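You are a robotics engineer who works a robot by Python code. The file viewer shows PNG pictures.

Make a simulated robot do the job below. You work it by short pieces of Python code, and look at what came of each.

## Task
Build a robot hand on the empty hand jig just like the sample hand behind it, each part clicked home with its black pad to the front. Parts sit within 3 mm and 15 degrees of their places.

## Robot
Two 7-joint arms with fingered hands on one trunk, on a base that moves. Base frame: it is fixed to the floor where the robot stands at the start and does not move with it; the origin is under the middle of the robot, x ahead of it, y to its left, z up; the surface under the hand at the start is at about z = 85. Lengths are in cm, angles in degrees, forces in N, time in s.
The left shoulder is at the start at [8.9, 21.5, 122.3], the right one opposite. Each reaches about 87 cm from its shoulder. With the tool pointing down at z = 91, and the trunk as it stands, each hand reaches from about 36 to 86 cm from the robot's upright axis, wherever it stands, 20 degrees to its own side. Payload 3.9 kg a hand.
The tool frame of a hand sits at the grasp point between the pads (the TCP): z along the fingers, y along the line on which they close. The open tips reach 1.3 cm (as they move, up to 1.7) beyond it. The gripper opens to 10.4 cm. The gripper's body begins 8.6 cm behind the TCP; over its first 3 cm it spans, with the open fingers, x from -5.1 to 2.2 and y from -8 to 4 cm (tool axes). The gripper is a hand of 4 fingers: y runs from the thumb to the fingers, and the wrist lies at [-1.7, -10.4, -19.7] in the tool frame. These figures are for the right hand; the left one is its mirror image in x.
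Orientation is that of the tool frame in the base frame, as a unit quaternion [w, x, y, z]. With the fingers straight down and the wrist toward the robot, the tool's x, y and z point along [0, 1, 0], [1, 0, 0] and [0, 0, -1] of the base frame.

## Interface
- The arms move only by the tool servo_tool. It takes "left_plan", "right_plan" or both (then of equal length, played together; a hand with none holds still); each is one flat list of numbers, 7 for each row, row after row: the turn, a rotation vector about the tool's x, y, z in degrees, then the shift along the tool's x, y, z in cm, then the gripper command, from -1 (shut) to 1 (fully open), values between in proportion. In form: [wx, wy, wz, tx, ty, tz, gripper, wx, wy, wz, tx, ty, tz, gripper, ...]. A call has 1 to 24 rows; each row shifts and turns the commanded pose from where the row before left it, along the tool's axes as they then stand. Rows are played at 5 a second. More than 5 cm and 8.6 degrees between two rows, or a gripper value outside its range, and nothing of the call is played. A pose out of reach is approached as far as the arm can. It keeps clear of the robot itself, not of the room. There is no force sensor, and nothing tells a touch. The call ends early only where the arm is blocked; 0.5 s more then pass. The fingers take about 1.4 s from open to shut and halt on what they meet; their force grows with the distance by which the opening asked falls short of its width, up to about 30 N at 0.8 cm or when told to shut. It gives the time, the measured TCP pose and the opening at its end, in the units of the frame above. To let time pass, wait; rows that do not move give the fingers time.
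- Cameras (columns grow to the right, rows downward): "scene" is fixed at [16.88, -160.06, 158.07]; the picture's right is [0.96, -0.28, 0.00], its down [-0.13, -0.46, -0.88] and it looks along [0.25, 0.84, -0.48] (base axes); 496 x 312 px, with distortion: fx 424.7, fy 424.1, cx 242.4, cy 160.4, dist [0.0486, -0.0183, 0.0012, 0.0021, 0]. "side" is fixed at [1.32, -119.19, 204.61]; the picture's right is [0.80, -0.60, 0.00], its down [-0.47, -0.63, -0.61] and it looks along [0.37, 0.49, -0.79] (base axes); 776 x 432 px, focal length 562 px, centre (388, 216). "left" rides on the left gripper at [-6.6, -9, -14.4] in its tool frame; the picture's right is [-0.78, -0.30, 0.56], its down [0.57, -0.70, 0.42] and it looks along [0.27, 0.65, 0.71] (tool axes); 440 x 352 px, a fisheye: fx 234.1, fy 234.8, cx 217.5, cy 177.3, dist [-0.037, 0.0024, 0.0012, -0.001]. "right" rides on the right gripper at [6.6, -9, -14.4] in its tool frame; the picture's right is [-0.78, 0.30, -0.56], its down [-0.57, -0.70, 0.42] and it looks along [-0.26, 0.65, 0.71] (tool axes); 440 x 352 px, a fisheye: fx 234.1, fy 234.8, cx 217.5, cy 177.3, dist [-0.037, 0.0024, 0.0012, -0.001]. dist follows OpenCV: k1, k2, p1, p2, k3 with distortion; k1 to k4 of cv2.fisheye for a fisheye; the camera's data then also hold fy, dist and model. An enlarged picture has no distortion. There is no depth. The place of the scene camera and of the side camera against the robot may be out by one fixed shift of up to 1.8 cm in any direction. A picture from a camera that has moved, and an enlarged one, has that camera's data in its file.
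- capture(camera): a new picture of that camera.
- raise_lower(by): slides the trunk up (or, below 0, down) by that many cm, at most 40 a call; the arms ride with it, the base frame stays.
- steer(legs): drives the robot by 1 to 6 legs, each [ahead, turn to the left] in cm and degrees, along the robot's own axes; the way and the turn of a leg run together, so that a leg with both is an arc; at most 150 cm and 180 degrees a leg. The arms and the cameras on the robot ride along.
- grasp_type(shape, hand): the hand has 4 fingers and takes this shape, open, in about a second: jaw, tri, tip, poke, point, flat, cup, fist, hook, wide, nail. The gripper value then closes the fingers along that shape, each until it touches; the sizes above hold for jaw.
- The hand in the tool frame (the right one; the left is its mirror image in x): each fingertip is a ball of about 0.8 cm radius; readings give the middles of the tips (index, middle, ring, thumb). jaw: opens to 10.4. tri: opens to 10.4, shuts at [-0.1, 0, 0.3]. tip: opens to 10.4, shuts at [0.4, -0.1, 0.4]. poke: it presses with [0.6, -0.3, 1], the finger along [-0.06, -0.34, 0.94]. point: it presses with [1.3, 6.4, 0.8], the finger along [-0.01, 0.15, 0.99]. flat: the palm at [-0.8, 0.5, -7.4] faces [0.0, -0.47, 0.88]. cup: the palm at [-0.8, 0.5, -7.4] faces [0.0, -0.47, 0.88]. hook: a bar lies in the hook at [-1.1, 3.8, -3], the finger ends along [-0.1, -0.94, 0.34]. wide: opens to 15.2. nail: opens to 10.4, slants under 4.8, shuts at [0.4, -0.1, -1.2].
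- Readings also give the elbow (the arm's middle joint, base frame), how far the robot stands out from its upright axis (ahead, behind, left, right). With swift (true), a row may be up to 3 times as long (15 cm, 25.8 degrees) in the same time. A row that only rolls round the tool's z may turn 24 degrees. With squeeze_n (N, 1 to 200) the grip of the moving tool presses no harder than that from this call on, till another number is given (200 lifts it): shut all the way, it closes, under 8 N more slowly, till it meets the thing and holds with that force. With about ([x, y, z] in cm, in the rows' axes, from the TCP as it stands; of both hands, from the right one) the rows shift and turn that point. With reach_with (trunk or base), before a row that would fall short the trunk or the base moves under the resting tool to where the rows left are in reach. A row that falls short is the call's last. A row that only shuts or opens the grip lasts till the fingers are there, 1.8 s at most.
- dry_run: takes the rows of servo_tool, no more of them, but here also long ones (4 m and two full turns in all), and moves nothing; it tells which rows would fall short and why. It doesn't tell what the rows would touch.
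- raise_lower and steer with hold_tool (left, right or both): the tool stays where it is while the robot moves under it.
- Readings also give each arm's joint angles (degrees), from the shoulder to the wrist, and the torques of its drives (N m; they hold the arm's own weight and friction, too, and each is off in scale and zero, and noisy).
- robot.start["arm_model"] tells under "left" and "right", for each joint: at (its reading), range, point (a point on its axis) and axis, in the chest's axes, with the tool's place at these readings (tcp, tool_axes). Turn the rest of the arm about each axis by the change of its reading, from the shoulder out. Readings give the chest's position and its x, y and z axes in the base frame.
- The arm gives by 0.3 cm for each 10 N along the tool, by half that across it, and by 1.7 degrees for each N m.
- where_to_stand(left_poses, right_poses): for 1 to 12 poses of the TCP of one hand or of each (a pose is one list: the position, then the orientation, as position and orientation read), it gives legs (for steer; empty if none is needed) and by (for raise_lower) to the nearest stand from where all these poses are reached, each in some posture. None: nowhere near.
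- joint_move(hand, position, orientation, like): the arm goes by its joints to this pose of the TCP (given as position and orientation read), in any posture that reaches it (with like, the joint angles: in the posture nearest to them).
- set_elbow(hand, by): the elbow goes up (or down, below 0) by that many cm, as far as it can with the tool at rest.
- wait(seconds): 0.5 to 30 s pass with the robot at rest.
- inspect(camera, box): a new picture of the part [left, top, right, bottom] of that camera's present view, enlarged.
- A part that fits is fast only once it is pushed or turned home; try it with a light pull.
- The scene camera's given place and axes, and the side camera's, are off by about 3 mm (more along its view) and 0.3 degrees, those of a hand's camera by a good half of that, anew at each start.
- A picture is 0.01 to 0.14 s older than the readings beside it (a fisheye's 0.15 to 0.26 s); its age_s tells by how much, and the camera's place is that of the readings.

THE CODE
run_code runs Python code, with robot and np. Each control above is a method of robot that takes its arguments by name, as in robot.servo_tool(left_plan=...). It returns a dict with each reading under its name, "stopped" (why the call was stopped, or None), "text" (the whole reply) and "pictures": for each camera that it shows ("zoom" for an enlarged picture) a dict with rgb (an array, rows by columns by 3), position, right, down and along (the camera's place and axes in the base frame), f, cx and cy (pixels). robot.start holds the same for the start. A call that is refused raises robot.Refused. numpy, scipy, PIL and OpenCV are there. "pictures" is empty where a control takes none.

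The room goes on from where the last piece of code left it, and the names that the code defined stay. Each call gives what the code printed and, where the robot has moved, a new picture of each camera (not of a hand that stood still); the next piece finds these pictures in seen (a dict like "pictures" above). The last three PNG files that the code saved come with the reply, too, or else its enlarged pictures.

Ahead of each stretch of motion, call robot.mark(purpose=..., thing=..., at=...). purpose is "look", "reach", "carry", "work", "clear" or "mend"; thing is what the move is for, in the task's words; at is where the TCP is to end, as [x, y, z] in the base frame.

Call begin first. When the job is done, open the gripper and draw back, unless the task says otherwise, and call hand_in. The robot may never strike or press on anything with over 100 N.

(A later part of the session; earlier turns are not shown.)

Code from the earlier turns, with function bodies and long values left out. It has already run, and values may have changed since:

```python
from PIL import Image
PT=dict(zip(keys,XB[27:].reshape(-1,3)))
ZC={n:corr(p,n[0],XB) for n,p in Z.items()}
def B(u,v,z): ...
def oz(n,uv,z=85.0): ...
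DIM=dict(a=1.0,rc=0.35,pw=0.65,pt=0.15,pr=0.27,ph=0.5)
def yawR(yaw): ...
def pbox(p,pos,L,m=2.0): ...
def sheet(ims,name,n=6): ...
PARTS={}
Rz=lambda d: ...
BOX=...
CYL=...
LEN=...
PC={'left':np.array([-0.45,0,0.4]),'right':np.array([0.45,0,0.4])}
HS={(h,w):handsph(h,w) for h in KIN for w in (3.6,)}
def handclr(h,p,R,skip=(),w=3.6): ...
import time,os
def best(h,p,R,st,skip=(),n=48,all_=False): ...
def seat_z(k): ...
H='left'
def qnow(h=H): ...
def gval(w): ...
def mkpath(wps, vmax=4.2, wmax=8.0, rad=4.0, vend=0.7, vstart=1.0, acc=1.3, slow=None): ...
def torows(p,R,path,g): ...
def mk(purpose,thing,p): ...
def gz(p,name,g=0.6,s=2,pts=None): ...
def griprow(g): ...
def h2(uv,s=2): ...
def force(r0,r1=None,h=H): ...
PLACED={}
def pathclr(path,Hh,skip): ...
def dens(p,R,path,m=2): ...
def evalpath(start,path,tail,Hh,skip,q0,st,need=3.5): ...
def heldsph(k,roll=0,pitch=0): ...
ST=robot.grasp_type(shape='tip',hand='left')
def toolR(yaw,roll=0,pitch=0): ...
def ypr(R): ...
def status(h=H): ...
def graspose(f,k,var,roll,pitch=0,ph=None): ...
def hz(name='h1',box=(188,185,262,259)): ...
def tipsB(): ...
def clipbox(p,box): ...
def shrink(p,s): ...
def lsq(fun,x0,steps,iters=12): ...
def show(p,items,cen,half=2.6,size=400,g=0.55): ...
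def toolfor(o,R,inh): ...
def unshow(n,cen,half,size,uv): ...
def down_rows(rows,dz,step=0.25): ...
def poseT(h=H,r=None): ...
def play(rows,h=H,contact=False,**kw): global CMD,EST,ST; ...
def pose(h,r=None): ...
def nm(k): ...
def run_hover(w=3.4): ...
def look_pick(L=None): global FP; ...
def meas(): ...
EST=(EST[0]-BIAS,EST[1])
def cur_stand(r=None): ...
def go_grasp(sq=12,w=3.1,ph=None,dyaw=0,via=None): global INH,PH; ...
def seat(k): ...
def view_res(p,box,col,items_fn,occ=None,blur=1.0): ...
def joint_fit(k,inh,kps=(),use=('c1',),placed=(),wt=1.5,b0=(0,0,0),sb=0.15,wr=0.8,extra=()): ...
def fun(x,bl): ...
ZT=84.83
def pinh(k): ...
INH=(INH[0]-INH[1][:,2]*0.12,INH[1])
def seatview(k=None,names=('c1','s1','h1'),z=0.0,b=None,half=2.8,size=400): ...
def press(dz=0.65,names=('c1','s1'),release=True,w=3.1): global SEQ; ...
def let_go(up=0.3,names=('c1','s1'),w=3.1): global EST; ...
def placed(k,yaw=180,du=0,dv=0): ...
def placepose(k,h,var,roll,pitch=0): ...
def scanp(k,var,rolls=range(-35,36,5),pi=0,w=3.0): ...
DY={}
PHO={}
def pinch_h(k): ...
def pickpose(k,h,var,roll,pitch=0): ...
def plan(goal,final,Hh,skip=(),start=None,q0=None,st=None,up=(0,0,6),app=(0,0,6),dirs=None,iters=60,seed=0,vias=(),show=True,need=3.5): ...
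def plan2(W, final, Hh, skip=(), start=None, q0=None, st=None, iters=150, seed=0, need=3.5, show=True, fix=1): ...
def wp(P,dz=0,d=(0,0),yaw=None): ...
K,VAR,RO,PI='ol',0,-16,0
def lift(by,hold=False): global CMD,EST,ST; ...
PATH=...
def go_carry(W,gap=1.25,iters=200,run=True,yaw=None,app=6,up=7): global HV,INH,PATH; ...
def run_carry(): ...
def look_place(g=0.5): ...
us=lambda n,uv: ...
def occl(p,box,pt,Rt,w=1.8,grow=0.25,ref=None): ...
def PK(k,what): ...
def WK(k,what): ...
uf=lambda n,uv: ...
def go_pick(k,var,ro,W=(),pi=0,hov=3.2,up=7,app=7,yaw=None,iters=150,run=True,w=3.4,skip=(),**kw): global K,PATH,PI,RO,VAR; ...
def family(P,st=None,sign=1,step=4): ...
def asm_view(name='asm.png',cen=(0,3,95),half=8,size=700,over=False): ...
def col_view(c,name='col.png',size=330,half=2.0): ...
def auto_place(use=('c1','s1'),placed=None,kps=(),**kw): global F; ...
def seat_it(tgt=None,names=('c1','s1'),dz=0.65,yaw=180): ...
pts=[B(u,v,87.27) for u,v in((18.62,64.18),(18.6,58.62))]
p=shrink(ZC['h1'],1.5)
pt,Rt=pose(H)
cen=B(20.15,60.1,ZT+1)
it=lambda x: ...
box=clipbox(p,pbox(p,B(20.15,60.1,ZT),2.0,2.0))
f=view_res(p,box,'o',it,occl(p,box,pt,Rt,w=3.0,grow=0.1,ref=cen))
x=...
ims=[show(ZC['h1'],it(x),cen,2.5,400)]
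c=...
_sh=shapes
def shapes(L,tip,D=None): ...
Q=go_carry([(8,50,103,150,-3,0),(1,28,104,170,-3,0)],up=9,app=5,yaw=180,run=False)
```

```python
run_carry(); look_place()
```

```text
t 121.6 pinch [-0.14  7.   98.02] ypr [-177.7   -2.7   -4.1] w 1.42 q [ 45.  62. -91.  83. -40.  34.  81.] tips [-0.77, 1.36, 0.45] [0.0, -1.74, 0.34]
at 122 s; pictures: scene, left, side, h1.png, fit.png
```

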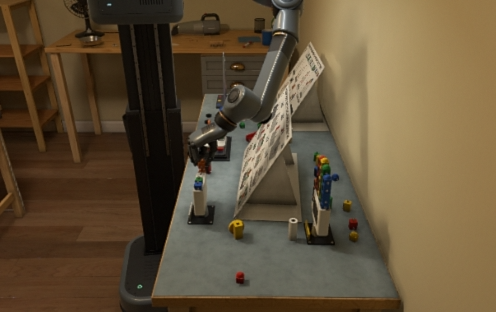

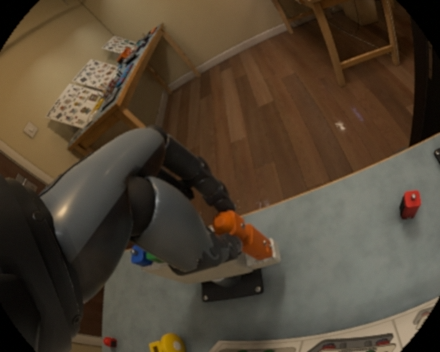

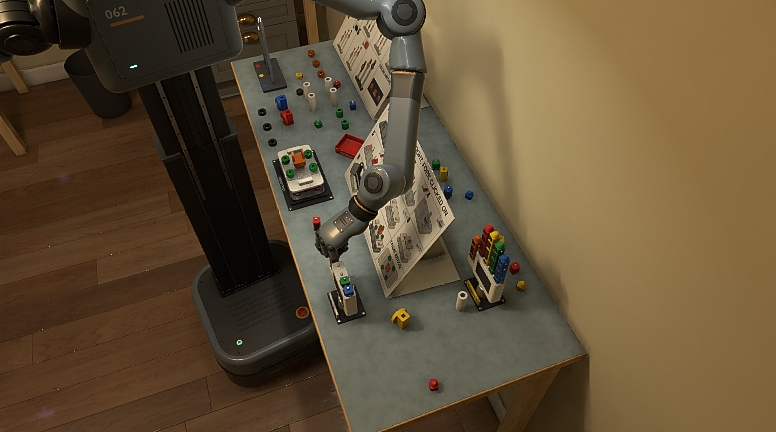

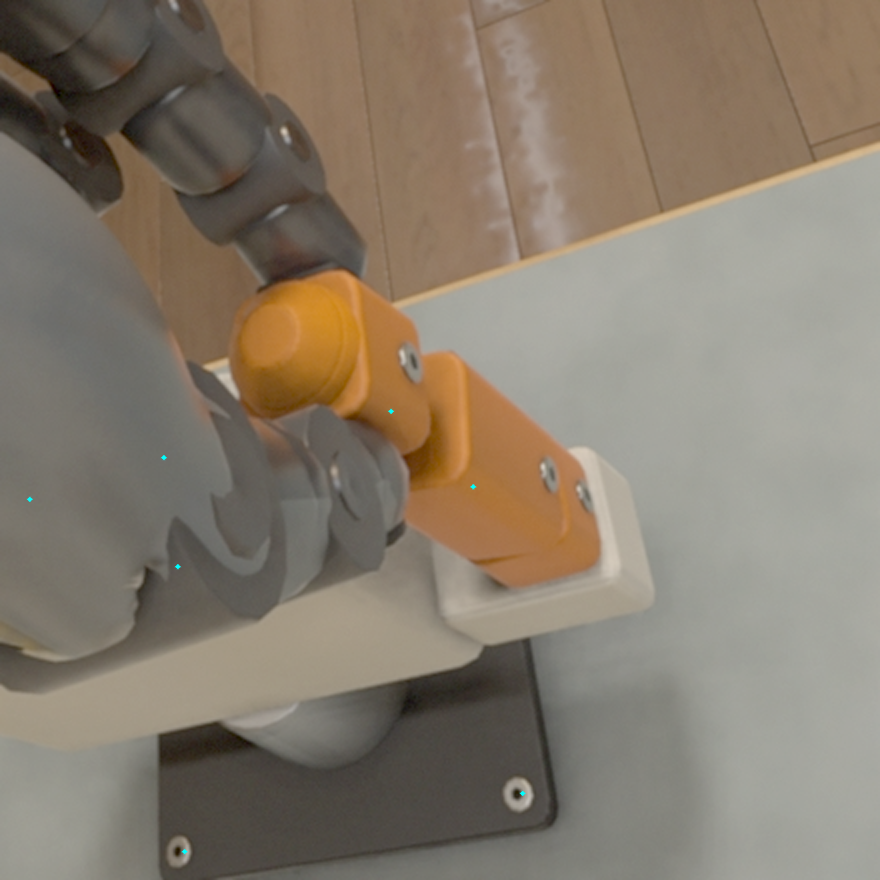

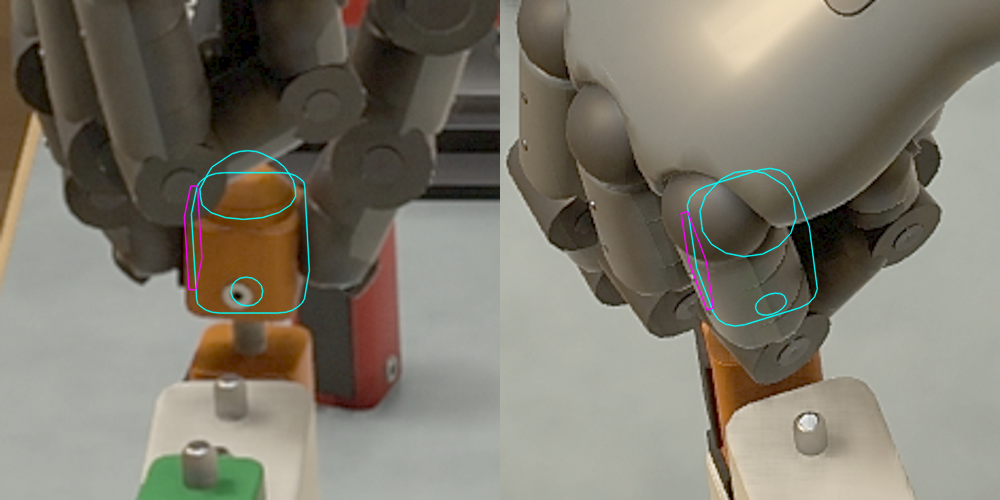

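```python
kp=[('h1',PT['jig_bl'],h2((518,794))),('h1',PT['jig_br'],h2((179,851))),('h1',PK(K,'rivL'),h2((412,362))),('h1',WK('ol','rivL'),h2((550,473))),('c1',PK(K,'rivR'),us('c1',(239,295)))]
F=joint_fit(K,INH,kps=kp,use=('c1',))
```

```text
part-seat [-0.09 -0.07  1.16] yaw,tilt u,v [177.2   0.9   0.4] bias [ 0.04 -0.    0.16] inhand shift [-0.06 -0.01  0.07] cost 3398 kp res [[0.5, -0.0], [0.4, 0.7], [-0.1, -0.3], [-0.5, -0.9], [-0.6, 0.3]]
at 122 s; pictures: fit.png
```

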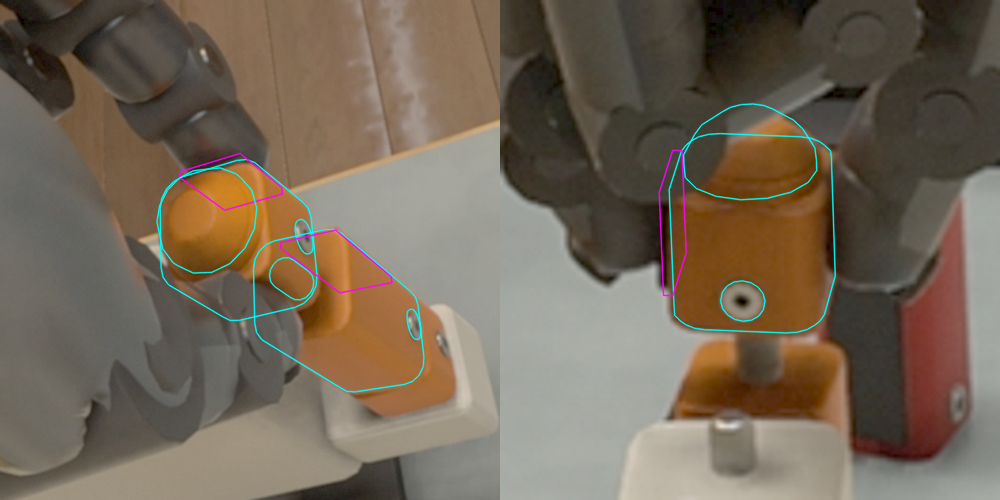

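```python
seat_it(tgt=[-0.02,7.07,seat_z(K)+0.05],yaw=179,names=('c1','h1'),dz=0.7)
```

```text
hand at seat (np.float64(1.2245353964130012), 'palm')
t 122.7 pinch [-0.11  7.04 97.03] ypr [-176.    -3.1   -3.2] w 1.43 q [ 45.  61. -92.  82. -40.  32.  83.] tips [-0.77, 1.36, 0.45] [0.0, -1.74, 0.34]
force [-1.69 -1.26 -6.37]
resistance: not pressing
at 123 s; pictures: scene, left, side, fit.png
```

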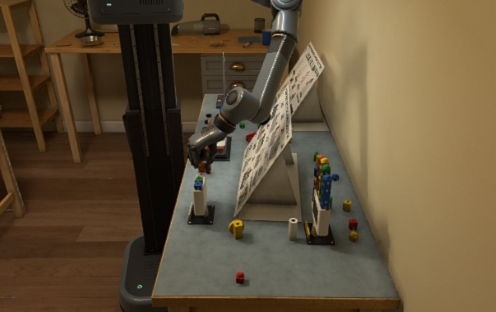

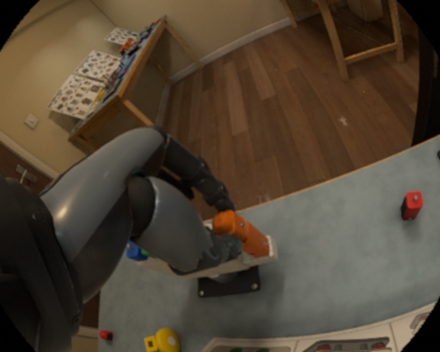

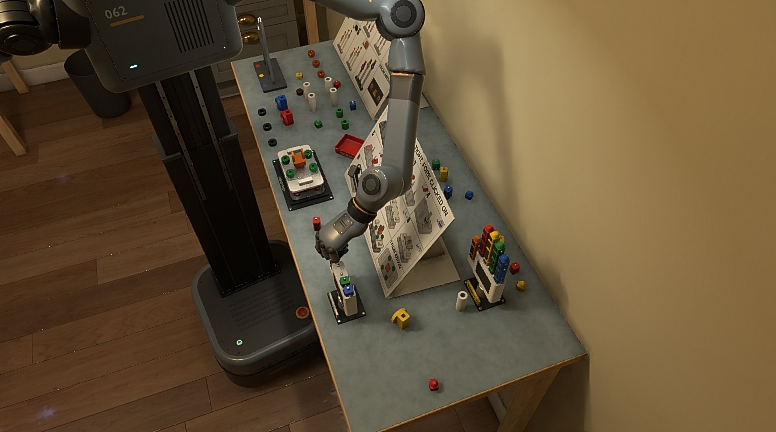

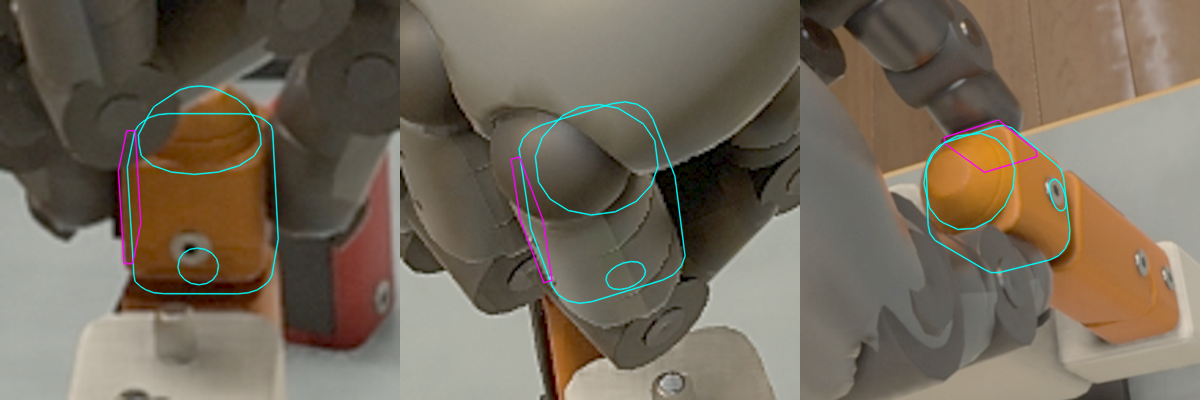

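```python
hz('h1',(178,165,308,295)); gz(ZC['h1'],'h1.png',g=0.5)
cc=B(*(seat(K)+[0,0,0.12]))+[0,0,min(LEN[K]/2,1.4)]
F2=joint_fit(K,INH,kps=[('c1',PK(K,'rivR'),unshow('c1',cc,2.8,400,(189,247)))],use=('c1',),b0=F['b']+[0,0,-0.25],sb=0.25)
```

```text
part-seat [-0.1  -0.11  0.47] yaw,tilt u,v [179.8   0.8   1. ] bias [ 0.06  0.06 -0.12] inhand shift [-0.02  0.01  0.03] cost 2800 kp res [[-0.0, 0.0]]
at 123 s; pictures: h1.png, fit.png
```

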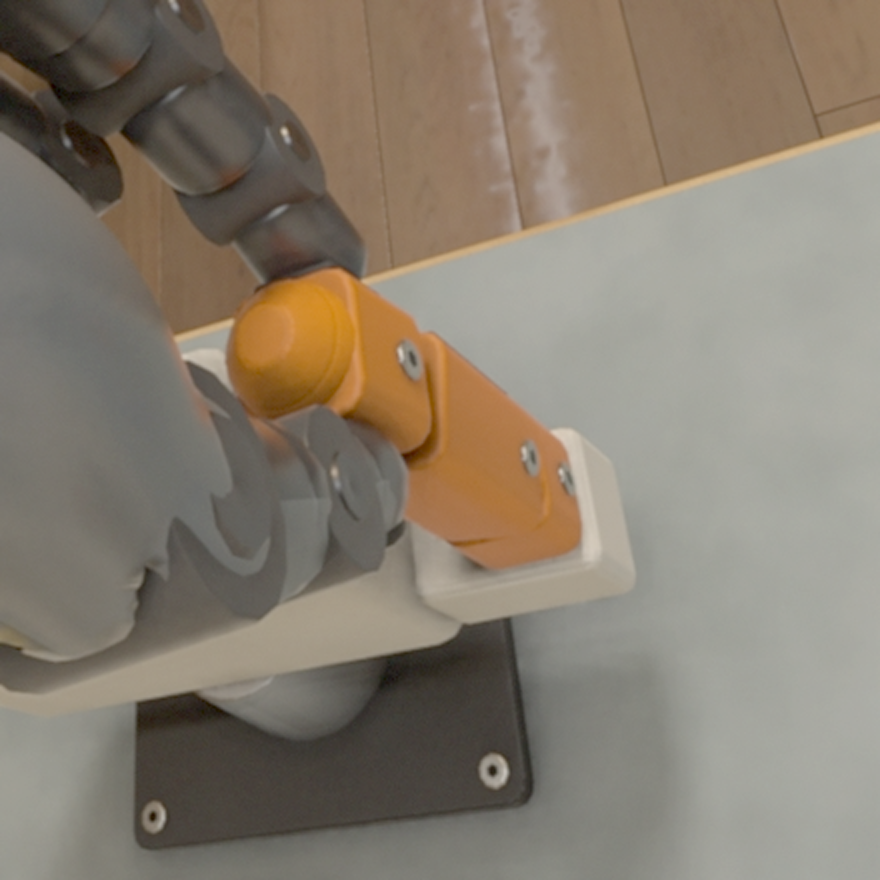

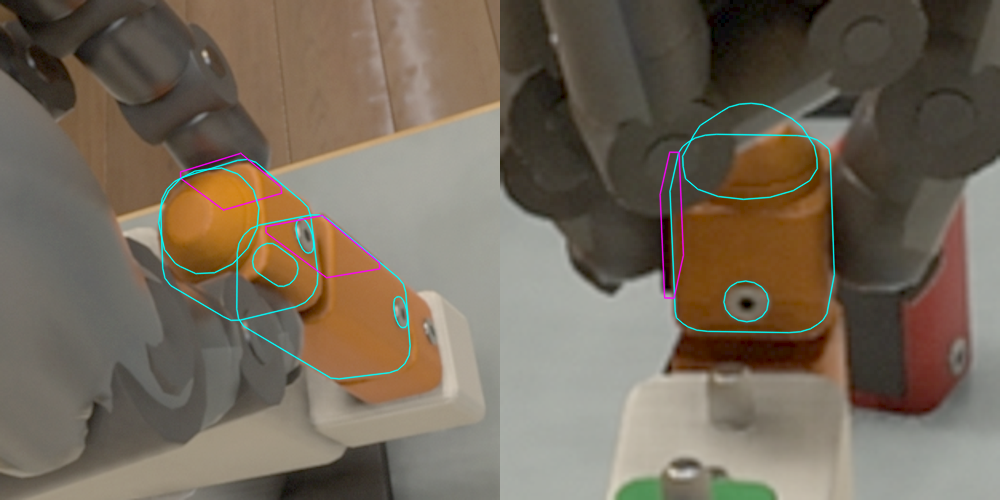

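```python
mk('mend',nm(K),poseT()[0]+[0.09,0.09,0]); R=poseT()[1]
row=lambda d: np.r_[0,0,0,poseT()[1].T@np.array(d,float),-1][None]
rp=ST; play(np.r_[row([0.04,0.04,0.4]),row([0.05,0.05,0]),row([0,0,-0.2]),row([0,0,-0.2])],contact=True); print(force(rp)); sheet(seatview(z=0.12,names=('c1','h1'),size=500),'fit.png',2)
```

```text
[2.12 1.86 1.45]
at 124 s; pictures: scene, side, fit.png
```

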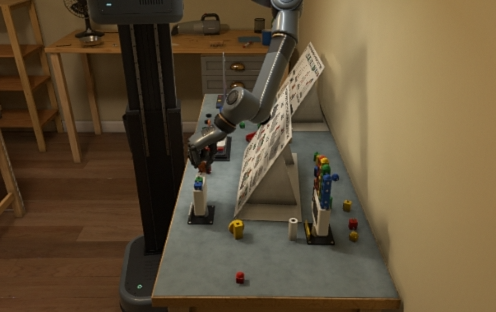

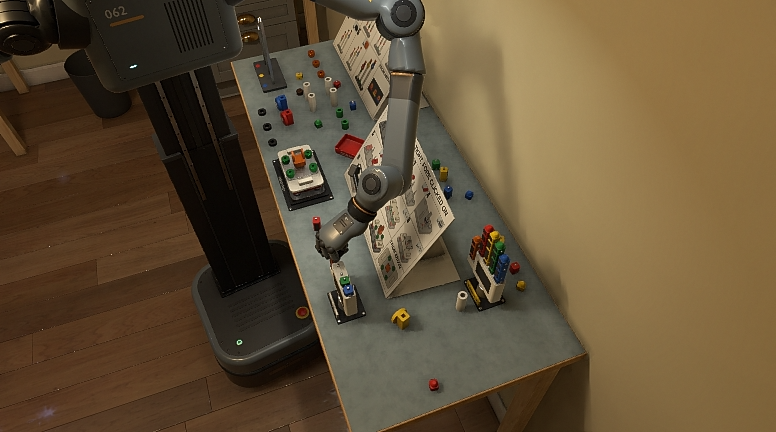

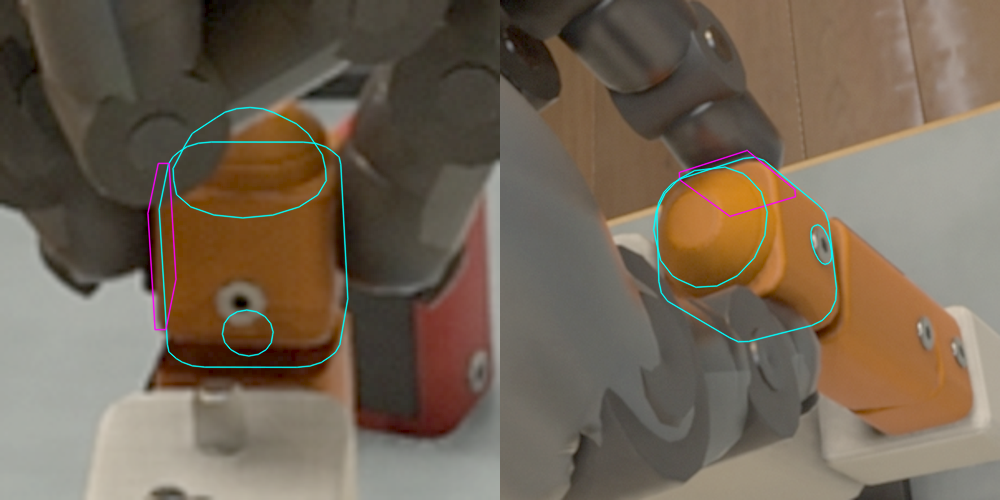

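```python
hz('h2',(205,195,279,269)); gz(ZC['h2'],'h2.png',g=0.5)
im=show(ZC['c1'],[],B(0,7.1,96.2),2.0,700,0.45); Image.fromarray(im).save('k.png')
print(ST['left_fingertips'],meas()[0]-EST[0])
```

```text
[[-0.77, 1.36, 0.45], [1.13, -0.16, -5.7], [3.07, -0.37, -6.36], [0.0, -1.74, 0.34]] [-0.07  0.04  0.22]
at 124 s; pictures: h2.png, k.png
```

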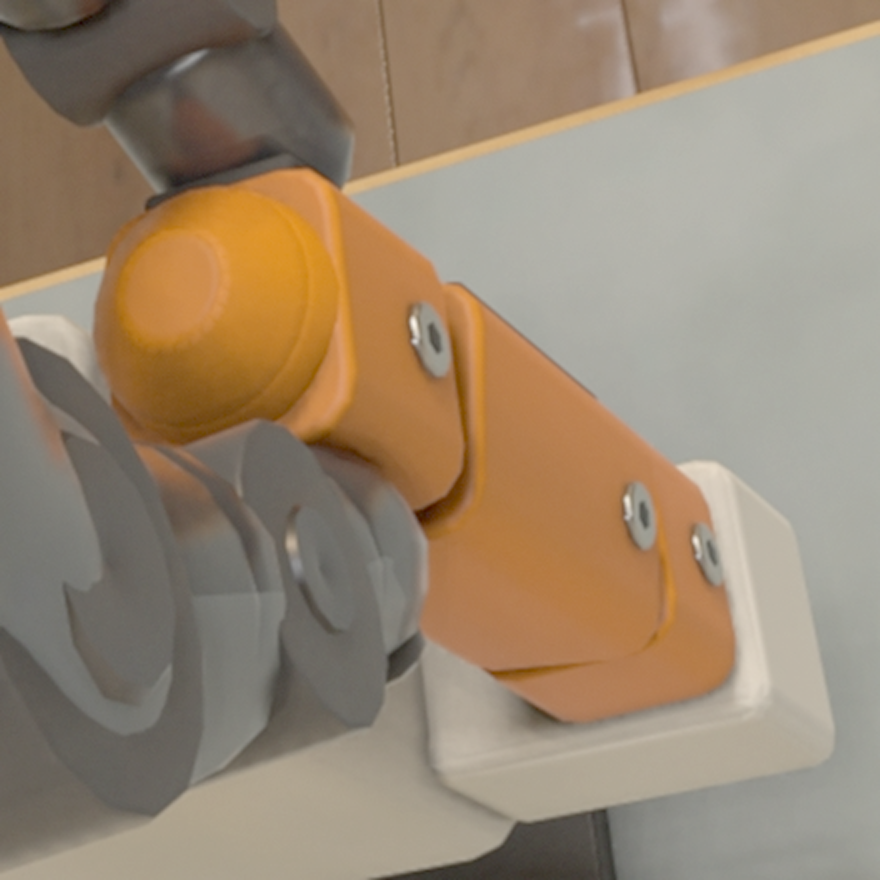

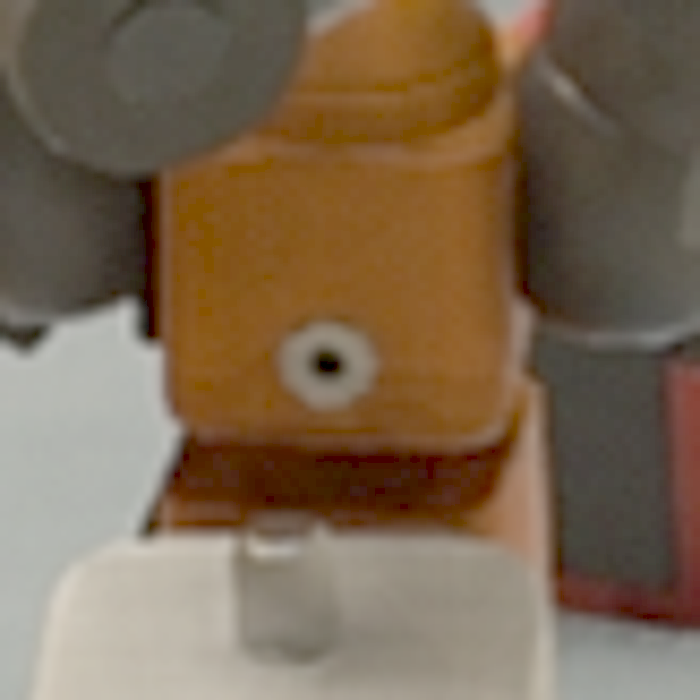

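```python
mk('work',nm(K),poseT()[0]-[0,0,0.2]); SEQ=[seatview(names=('c1','h1'))]
play(down_rows([],0.4,0.2),contact=True); print(force(rp),ST['left_fingertips'][0],ST['left_fingertips'][3]); SEQ.append(seatview(names=('c1','h1')))
sheet([s[i] for i in range(2) for s in SEQ],'fit.png',4)
```

```text
[ 1.57  1.59 -0.47] [-0.77, 1.36, 0.45] [0.0, -1.74, 0.34]
at 125 s; pictures: scene, left, side, fit.png
```

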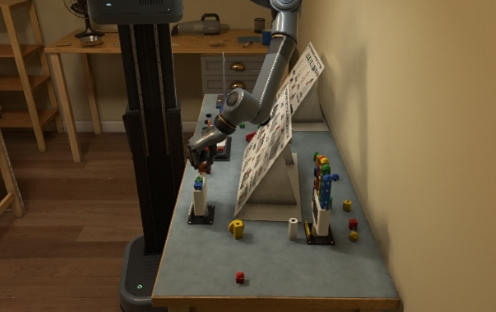

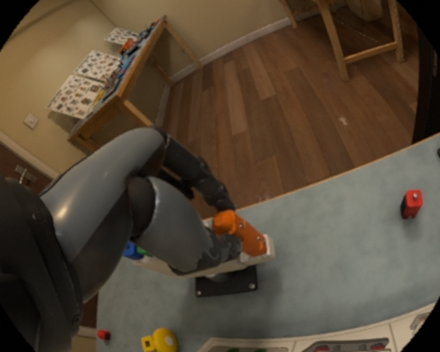

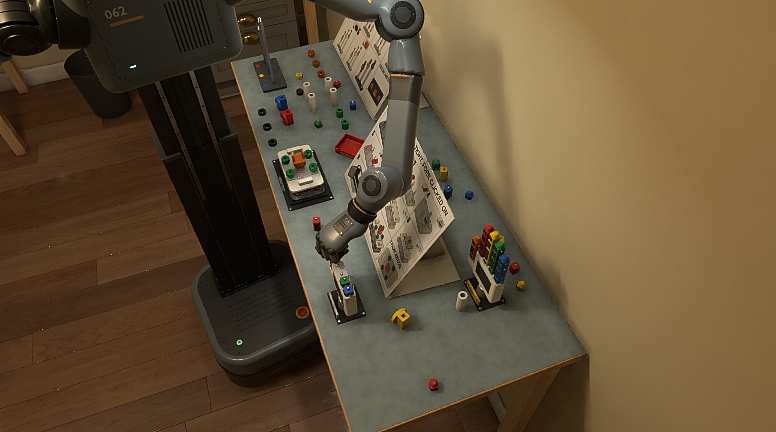

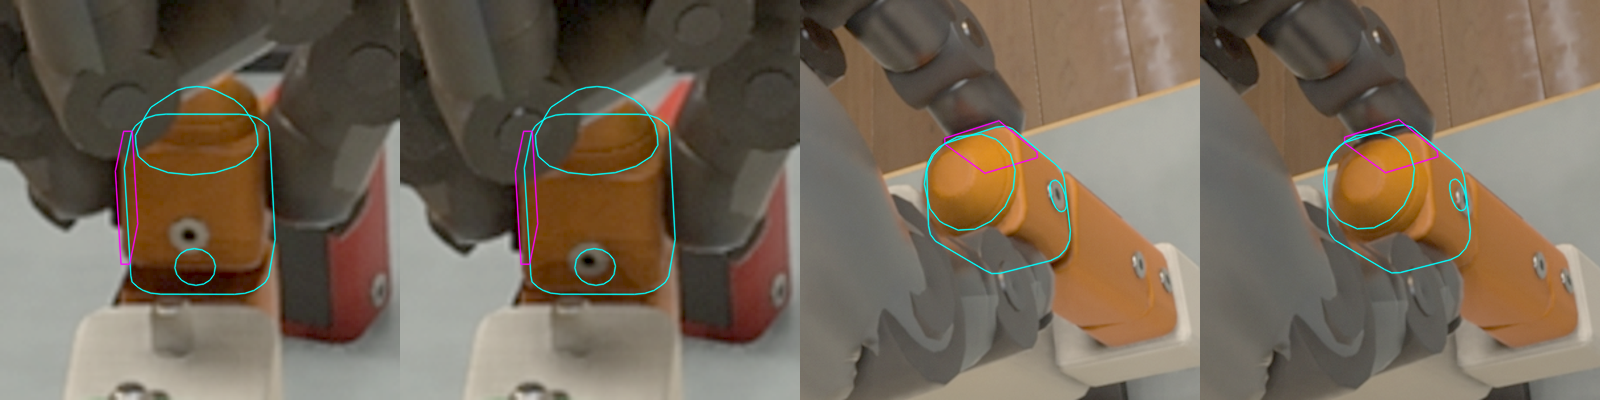

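```python
def let_go(up=0.3,names=('c1','s1'),w=3.1):
    mk('clear',nm(K),poseT()[0]+[0,0,up]); a=down_rows([],-up,up); a[:,6]=-1; play(np.r_[a,griprow(gval(w))],contact=False); status(); SEQ.append(seatview(names=names))
    sheet([s[i] for i in range(len(names)) for s in SEQ],'fit.png',len(SEQ))
r0=ST; press(0.5,names=('c1','h1'))
```

```text
press force [-1.51 -1.85 -8.97] [-0.77, 1.36, 0.45] [0.12, -1.67, 0.25]
t 127.2 pinch [-0.03  7.17 96.33] ypr [-175.9   -3.1   -3.1] w 3.1 q [ 44.  60. -91.  81. -40.  32.  82.] tips [-0.88, 2.31, 0.49] [-0.04, -2.33, 0.26]
at 127 s; pictures: scene, left, side, fit.png
```

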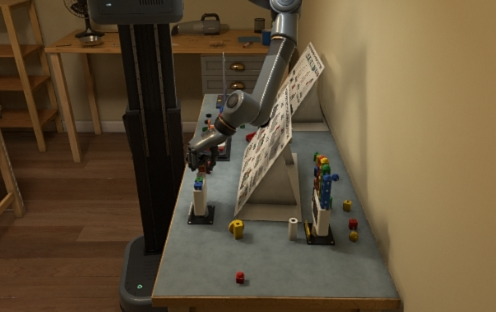

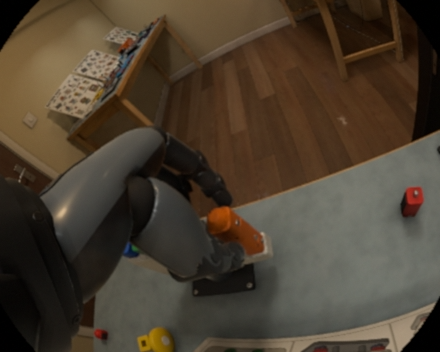

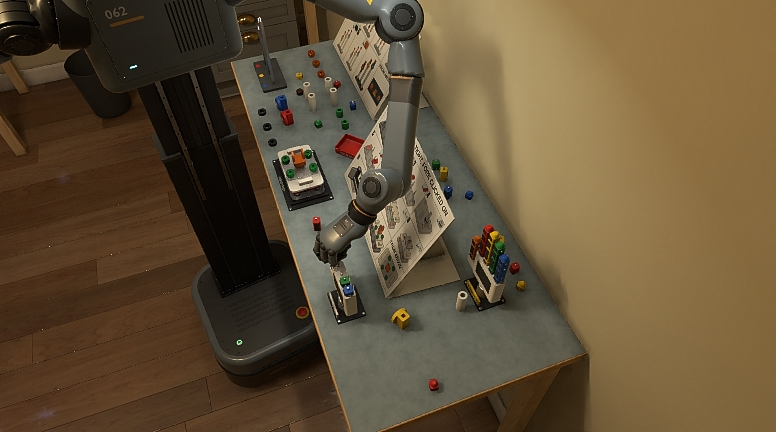

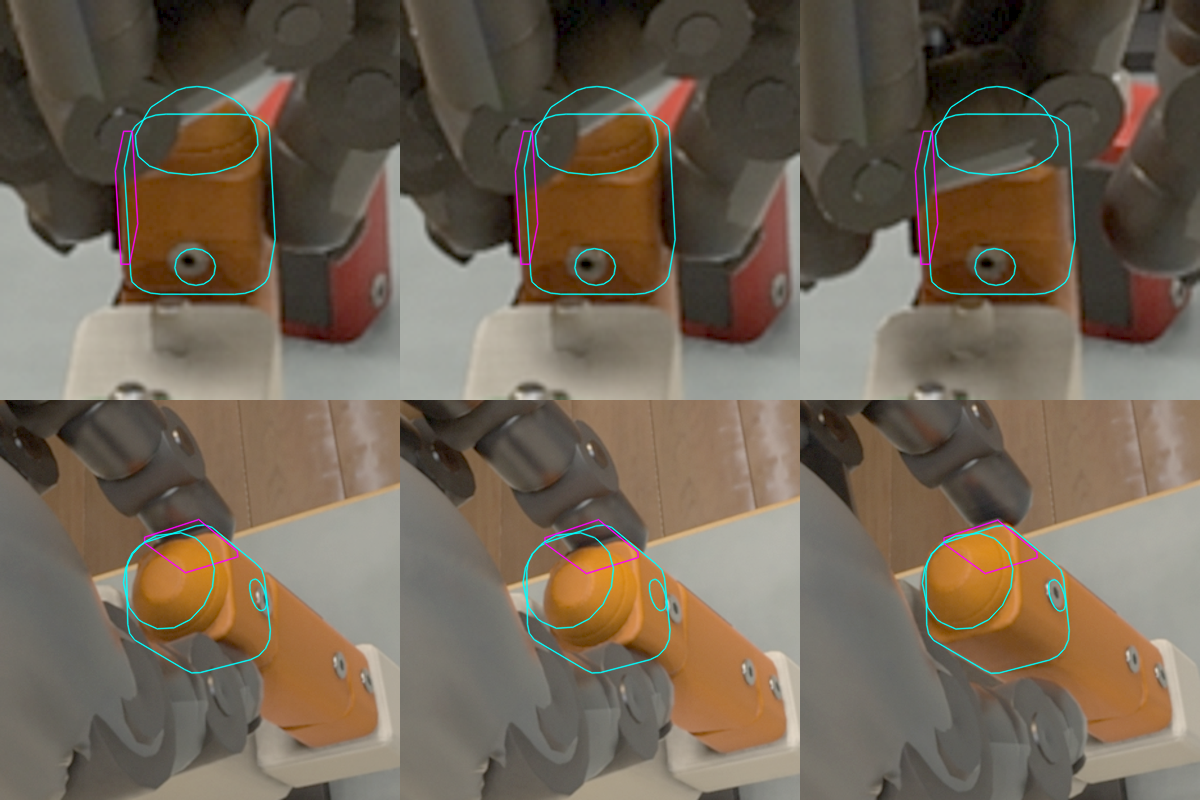

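```python
placed('ot',179,-0.03,-0.02); PLACED['ot']['o'][2]+=0.06
# black rings, from the side camera
for i,uv in enumerate([(262,111),(266,126),(272,142)]):
    x=oz('side',uv,85.6); CYL['ring%d'%i]=(x[0],x[1],1.5,86.0); print(x)
BOX['foot']=(np.array([0.4,42.3,88.]),np.array([4.6,8.3,5.]),None); BOX['footp']=(np.array([0.4,42.3,85.]),np.array([6.4,10,1.6]),None)
st=cur_stand(); out=[]
for u in range(5,25,2):
    for v in range(53,60,1):
        for ys in(250,270):
            f=dict(u=u,v=v,yaw=ys-90); a=graspose(f,'rk',1,8); b=graspose(f,'rk',0,3)
            c1=handclr(H,*a,skip=('rk','table'),w=3.6); c2=handclr(H,*b,skip=('rk','table'),w=3.6); out.append((min(c1[0],c2[0]),u,v,ys,c1[1],c2[1]))
out.sort(reverse=True)
for o in out[:6]:
    f=dict(u=o[1],v=o[2],yaw=o[3]-90); print(np.round(o[0],1),o[1:],[np.round(best(H,*graspose(f,'rk',vr,ro),st)[0],1) for vr,ro in((1,8),(0,3))])
PHO['rk']=1.0
Q=go_pick('rk',1,8,[(0,28,105,200,0,0),(8,55,103,240,5,0)],up=7,app=11,yaw=295,run=False,iters=200); print(np.round(Q[::6]))
```

```text
[-3.8  74.11 85.6 ]
[-4.16 66.97 85.6 ]
[-4.04 59.53 85.6 ]
1.8 (11, 55, 270, 'tray', 'footp') [np.float64(4.4), np.float64(4.4)]
1.6 (5, 58, 250, 'footp', 'foot') [np.float64(4.4), np.float64(4.4)]
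1.6 (11, 55, 250, 'gt', 'tray') [np.float64(4.4), np.float64(4.4)]
1.5 (7, 58, 250, 'gt', 'gt') [np.float64(4.4), np.float64(4.4)]
1.4 (7, 58, 270, 'footp', 'gt') [np.float64(4.4), np.float64(4.4)]
1.4 (5, 58, 270, 'rp', 'foot') [np.float64(4.4), np.float64(4.4)]
cost 518.0 rows 25 ik False hand 0.8 col_o (short 0.0) arm -0.6 posts (end 0.4) self -5.6 jm 3 dq 185 qend [-44.   1.  74.  33. -72.  63.  42.]
[[0, 8, 109, -176, -2, -5], [0, 25, 105, 200, 8, 1], [5, 55, 102, 240, 0, -1], [22, 78, 102, 297, 8, 0]]
[[  44.   61.  -91.   82.  -40.   32.   82.]
 [  51.   76.  -91.  101.  -44.   31.   91.]
 [  49.   93. -104.  126.  -62.    4.  104.]
 [  45.  101. -131.  133.  -82.  -25.  115.]
 [  27.   96. -140.  124.  -94.  -54.  131.]
 [   6.   85. -140.  107.  -89.  -81.  149.]
 [ -48.   84.  -87.   92.  -90.  -80.  169.]
 [ -58.  -14.   72.   70.  -78.   67.   65.]
 [ -48.   -5.   73.   47.  -75.   63.   50.]]
at 127 s; pictures: none, as the robot has not moved
```

```python
Q=go_pick('rk',1,8,[(0,28,105,160,0,0),(8,52,104,150,0,0),(15,68,103,210,5,0)],up=7,app=11,yaw=290,run=False,iters=300); print(np.round(Q[::6]))
```

```text
cost 19.1 rows 29 ik True hand 0.6 col_o (short 0.0) arm 3.0 posts (end 3.0) self 18.0 jm 17 dq 19 qend [-44.  50. -77.  59.  99.  69.  -2.]
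[[0, 7, 97, -174, -3, -5], [0, 23, 102, 159, 7, -3], [9, 49, 100, 160, 8, -3], [20, 72, 96, 204, -4, -4], [23, 77, 93, 292, 9, -2]]
[[ 44.  61. -91.  82. -39.  31.  82.]
 [ 37.  76. -89. 103. -46.  30.  70.]
 [ 21.  93. -88. 120. -45.  26.  46.]
 [ -7. 104. -85. 125. -15.  21.  -4.]
 [-23. 103. -88. 117.  22.  33. -41.]
 [-32.  90. -93.  91.  37.  56. -37.]
 [-39.  79. -93.  78.  53.  69. -29.]
 [-44.  72. -88.  75.  69.  75. -21.]
 [-48.  67. -83.  76.  85.  77. -14.]
 [-48.  61. -77.  75.  99.  74.  -7.]
 [-44.  50. -77.  59.  99.  69.  -2.]]
at 127 s; pictures: none, as the robot has not moved
```

```python
hc,hn=pathclr(dens(*poseT(),PATH),HS[(H,3.6)],('rk','table')); print([(round(a,1),b) for a,b in zip(hc[::3],hn[::3])])
if hc[10:].min()>1.5: run_hover(3.2)
```

```text
[(np.float64(0.7), 'col_o'), (np.float64(1.8), 'col_o'), (np.float64(7.2), 'pin_o'), (np.float64(7.8), 'board1'), (np.float64(7.8), 'board1'), (np.float64(4.3), 'fork'), (np.float64(3.8), 'fork'), (np.float64(6.6), 'foot'), (np.float64(7.8), 'board1'), (np.float64(7.7), 'w2'), (np.float64(5.1), 'w2'), (np.float64(4.5), 'w2'), (np.float64(3.9), 'w2'), (np.float64(3.5), 'w2'), (np.float64(3.3), 'w2'), (np.float64(3.3), 'w4'), (np.float64(3.3), 'w4'), (np.float64(3.6), 'w4'), (np.float64(3.1), 'w4'), (np.float64(2.8), 'w4')]
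t 134.1 pinch [22.06 78.19 89.01] ypr [-64.4   7.9  -0.1] w 3.12 q [-46.  56. -77.  68. 100.  71.  -4.] tips [-0.88, 2.31, 0.49] [0.03, -2.54, 0.34]
seen at [  22.15   78.34 -150.09] map [  22.02   78.16 -157.36] cost 91
at 134 s; pictures: scene, left, side, fit.png
```

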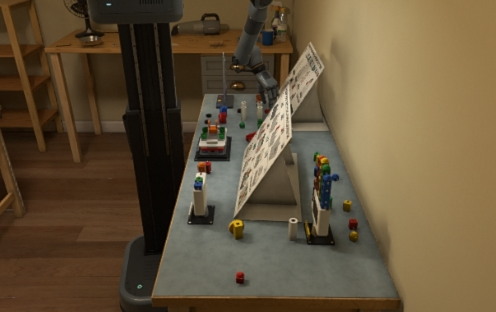

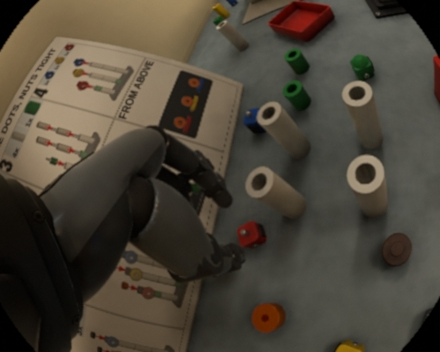

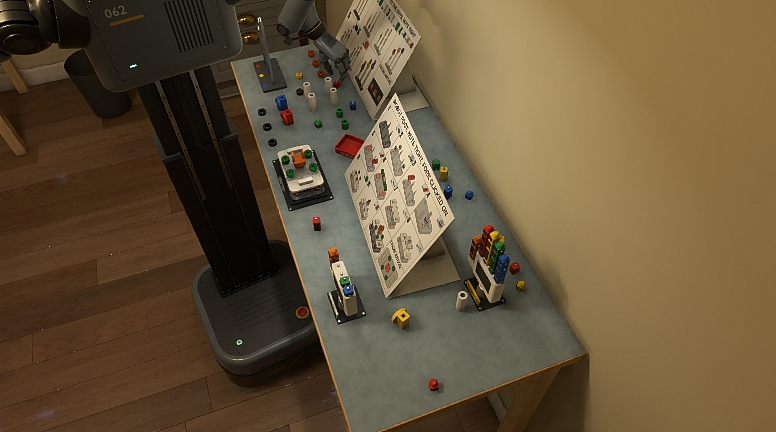

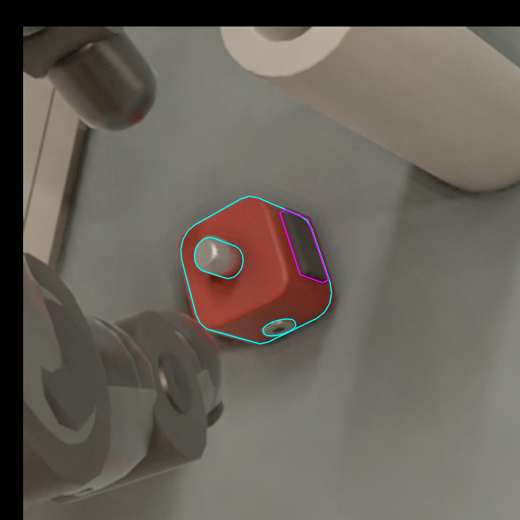

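```python
go_grasp(dyaw=1,w=3.0); INH=INH2
SP=np.array([11,55.3,ZT]); dn=toolfor(SP+[0,0,0.05],Rz(180),INH); print(ypr(dn[1]))
PATH,Q=plan2([wp(poseT(),9,yaw=300),(16,66,97,285,8,0),wp(dn,6,yaw=270),wp(dn,0,yaw=270)],dn,heldsph(K,RO),(K,'table'),iters=150); print(np.round(Q[::6]))
```

```text
rows 3 ik True arm 3.0 posts self 22.9 hand 2.0 board2 @2 jm 20 q [-44.  51. -76.  61. 103.  67.  -1.]
t 136.1 pinch [22.19 78.31 85.84] ypr [-59.2   8.1   0. ] w 1.29 q [-44.  50. -75.  60. 102.  67.  -1.] tips [-0.83, 1.22, 0.39] [0.07, -1.71, 0.24]
in hand: shift [-0.21  0.01  0.11] yaw,tilt [-152.3   -0.3   -0.6] was [-150.1   -0.    -0. ] cost 150
[-86.91   7.51  -0.31]
cost 4.2 rows 12 ik True hand 1.8 tray (short 0.0) arm 3.5 posts (end 6.8) self 12.7 jm 18 dq 15 qend [-36.  66. -71. 104. 108.  60. -50.]
[[25, 78, 93, 299, 4, 4], [18, 61, 98, 264, -6, -3], [12, 55, 91, 262, 7, 0]]
[[-45.  53. -75.  63. 102.  67.  -1.]
 [-48.  73. -78.  86.  97.  68.  -4.]
 [-43.  87. -79. 107.  86.  64. -19.]
 [-37.  76. -73. 113. 103.  59. -51.]
 [-36.  66. -71. 104. 108.  60. -50.]]
at 136 s; pictures: scene, left, side, fit.png
```

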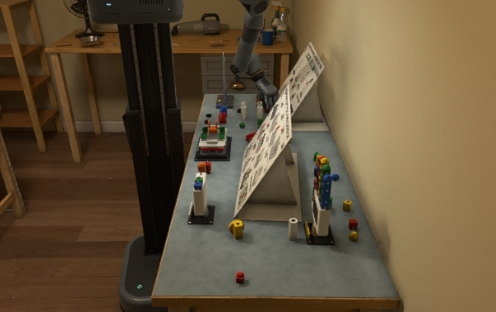

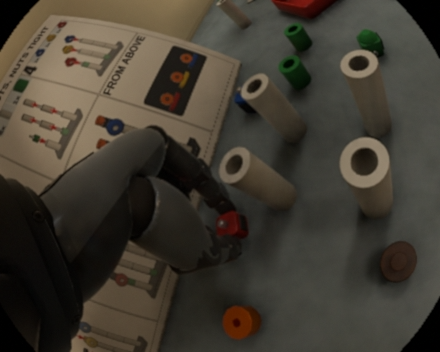

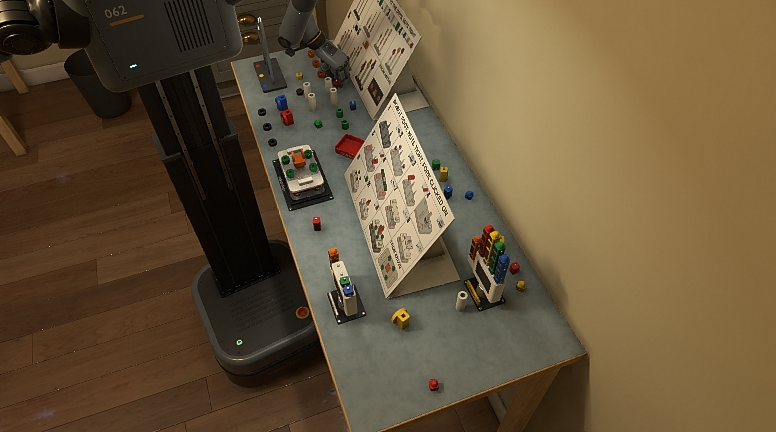

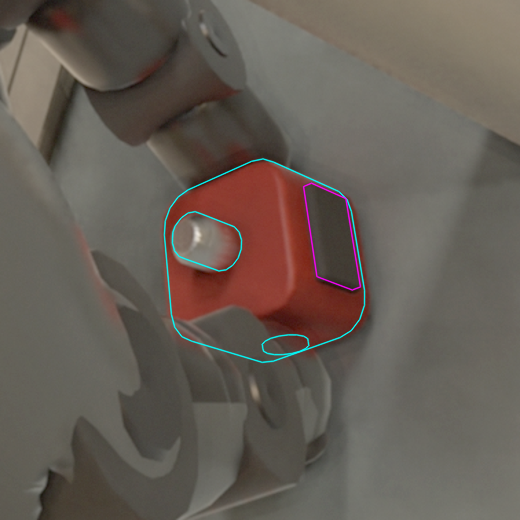

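```python
REG=0.08
def plan2(W,final,Hh,skip=(),start=None,q0=None,st=None,iters=150,seed=0,need=3.5,show=True):
    start=start or poseT(); q0=qnow() if q0 is None else q0; st=st or cur_stand(); rg=np.random.default_rng(seed)
    W=np.array(W,float); n=len(W)-1; sg=np.tile([2.5,2.5,2.5,10,4,2.],(n,1)); sg[0]=[.4,.4,2.5,3,1,.7]; sg[-1]=[.5,.5,2.5,4,1,.7]
    def P(w): R=toolR(*w[3:]); return w[:3]-R@PC[H],R
    tail=dens(*P(W[-1]),[final],3); build=lambda x: mkpath([start]+[P(w) for w in np.r_[W[:-1]+x,W[-1:]]],vmax=4.8,wmax=8.4,rad=6,acc=1.7,vstart=1.5,vend=1.1)
    def ev(x):
        path=build(x); e=evalpath(start,path,tail,Hh,skip,q0,st,need); Pp=np.array([start[0]]+[p for p,R in path])
        return e[0]+REG*((x/sg)**2).sum()+REG*np.abs(x/sg).sum()+0.03*np.linalg.norm(np.diff(Pp,axis=0),axis=1).sum(),e,x,path
    b=ev(np.zeros((n,6)))
    for it in range(iters):
        if b[1][0]-0.35*len(b[3])<0.3 and it>=iters//4: break
        x=b[2]+sg*rg.normal(size=(n,6))*(rg.random((n,6))<0.15)*rg.choice([0.4,1.0])
        if it%5==4: x=b[2]*np.where(rg.random((n,6))<0.3,0.6,1)
        try: c=ev(x)
        except Exception: continue
        if c[0]<b[0]: b=c
    if show: print('cost %.1f'%b[1][0],b[1][1]); print(np.round(W[:-1]+b[2]).astype(int).tolist())
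    return b[3],b[1][2]
dn=toolfor(SP+[0,0,0.1],Rz(180),INH)
PATH,Q=plan2([wp(poseT(),9,yaw=300),(17,66,97,285,8,0),wp(dn,6,yaw=270),wp(dn,0,yaw=270)],dn,heldsph(K,RO),(K,'table'),iters=150)
mk('carry',nm(K),dn[0]); play(np.r_[torows(*poseT(),PATH,-1),griprow(gval(3.3))]); status()
PARTS['rk'].update(u=SP[0],v=SP[1],yaw=180); DY['rk']=4
K,VAR,RO,PI='rk',0,3,0; fin=pickpose(K,H,VAR,RO)
PATH,Q=plan2([wp(poseT(),3.6,yaw=270),(11,55.3,90,228,5,0),wp(fin,3.4,yaw=180)],fin,HS[(H,3.6)],(K,'table'),iters=40,need=2)
hc,hn=pathclr(dens(*poseT(),PATH),HS[(H,3.6)],('table',)); print([(round(a,1),b) for a,b in zip(hc[::2],hn[::2])])
```

```text
cost 7.6 rows 11 ik True hand 1.8 tray (short 0.0) arm 3.2 posts (end 6.8) self 12.7 jm 14 dq 12 qend [-35.  66. -71. 104. 109.  60. -50.]
[[22, 79, 95, 302, 8, 0], [17, 65, 97, 285, 8, 0], [11, 55, 91, 273, 8, 0]]
t 139.8 pinch [11.22 55.19 85.81] ypr [-86.7   7.3  -0.3] w 3.37 q [-36.  66. -72. 105. 109.  61. -50.] tips [-0.88, 2.44, 0.4] [0.08, -2.6, 0.35]
cost 4.9 rows 14 ik True hand 1.7 tray (short 0.0) arm 6.8 board2 (end 6.8) self 12.8 jm 28 dq 7 qend [-14.  80. -93. 100.  44.  26. -49.]
[[11, 55, 89, 273, 7, 0], [11, 55, 90, 228, 5, 0]]
[(np.float64(0.5), 'rk'), (np.float64(1.0), 'rk'), (np.float64(1.9), 'rk'), (np.float64(2.1), 'rk'), (np.float64(2.1), 'rk'), (np.float64(2.2), 'rk'), (np.float64(2.3), 'rk'), (np.float64(2.3), 'rk'), (np.float64(2.2), 'rk'), (np.float64(2.1), 'rk'), (np.float64(2.0), 'rk'), (np.float64(1.9), 'rk'), (np.float64(1.8), 'rk'), (np.float64(1.8), 'rk')]
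at 140 s; pictures: scene, left, side
```

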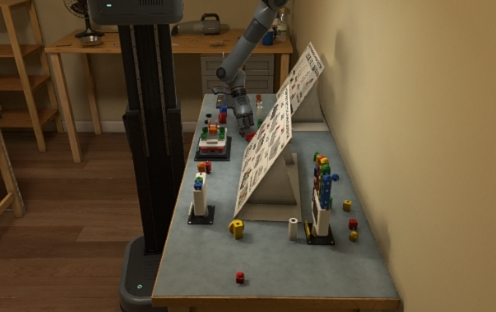

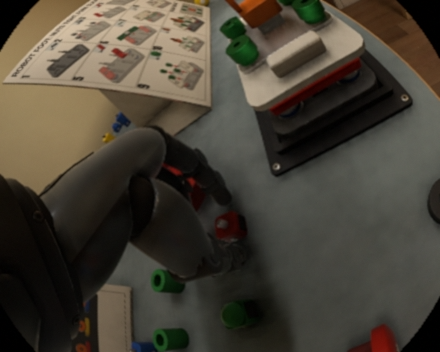

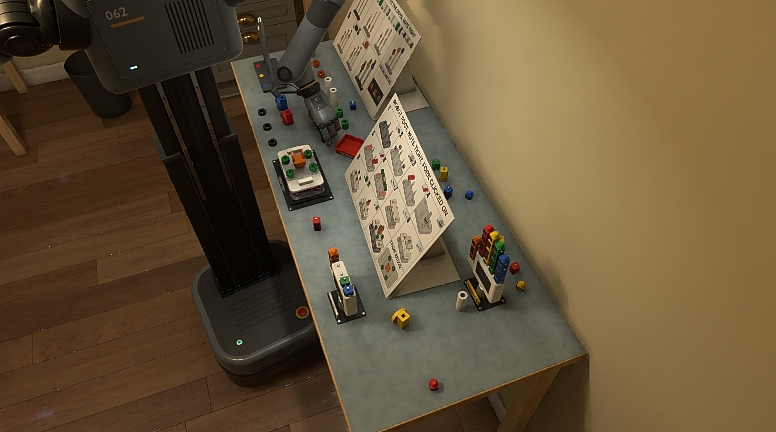

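```python
import inspect as _i
print(K,VAR,RO,PI,PARTS['rk'],poseT()[0]); run_hover(3.3)
```

```text
rk 0 3 0 {'u': np.float64(11.0), 'v': np.float64(55.3), 'yaw': 180, 'L': np.float64(1.4720930022367114), 'c': np.float64(359.6463317871094)} [11.62 55.21 86.21]
t 142.9 pinch [10.94 55.28 89.22] ypr [-176.1    3.     0.1] w 3.35 q [-16.  86. -92. 108.  45.  25. -53.] tips [-0.88, 2.44, 0.4] [0.08, -2.6, 0.35]
seen at [ 11.08  55.25 179.95] map [ 11.   55.3 180. ] cost 60
at 143 s; pictures: scene, left, side, fit.png
```

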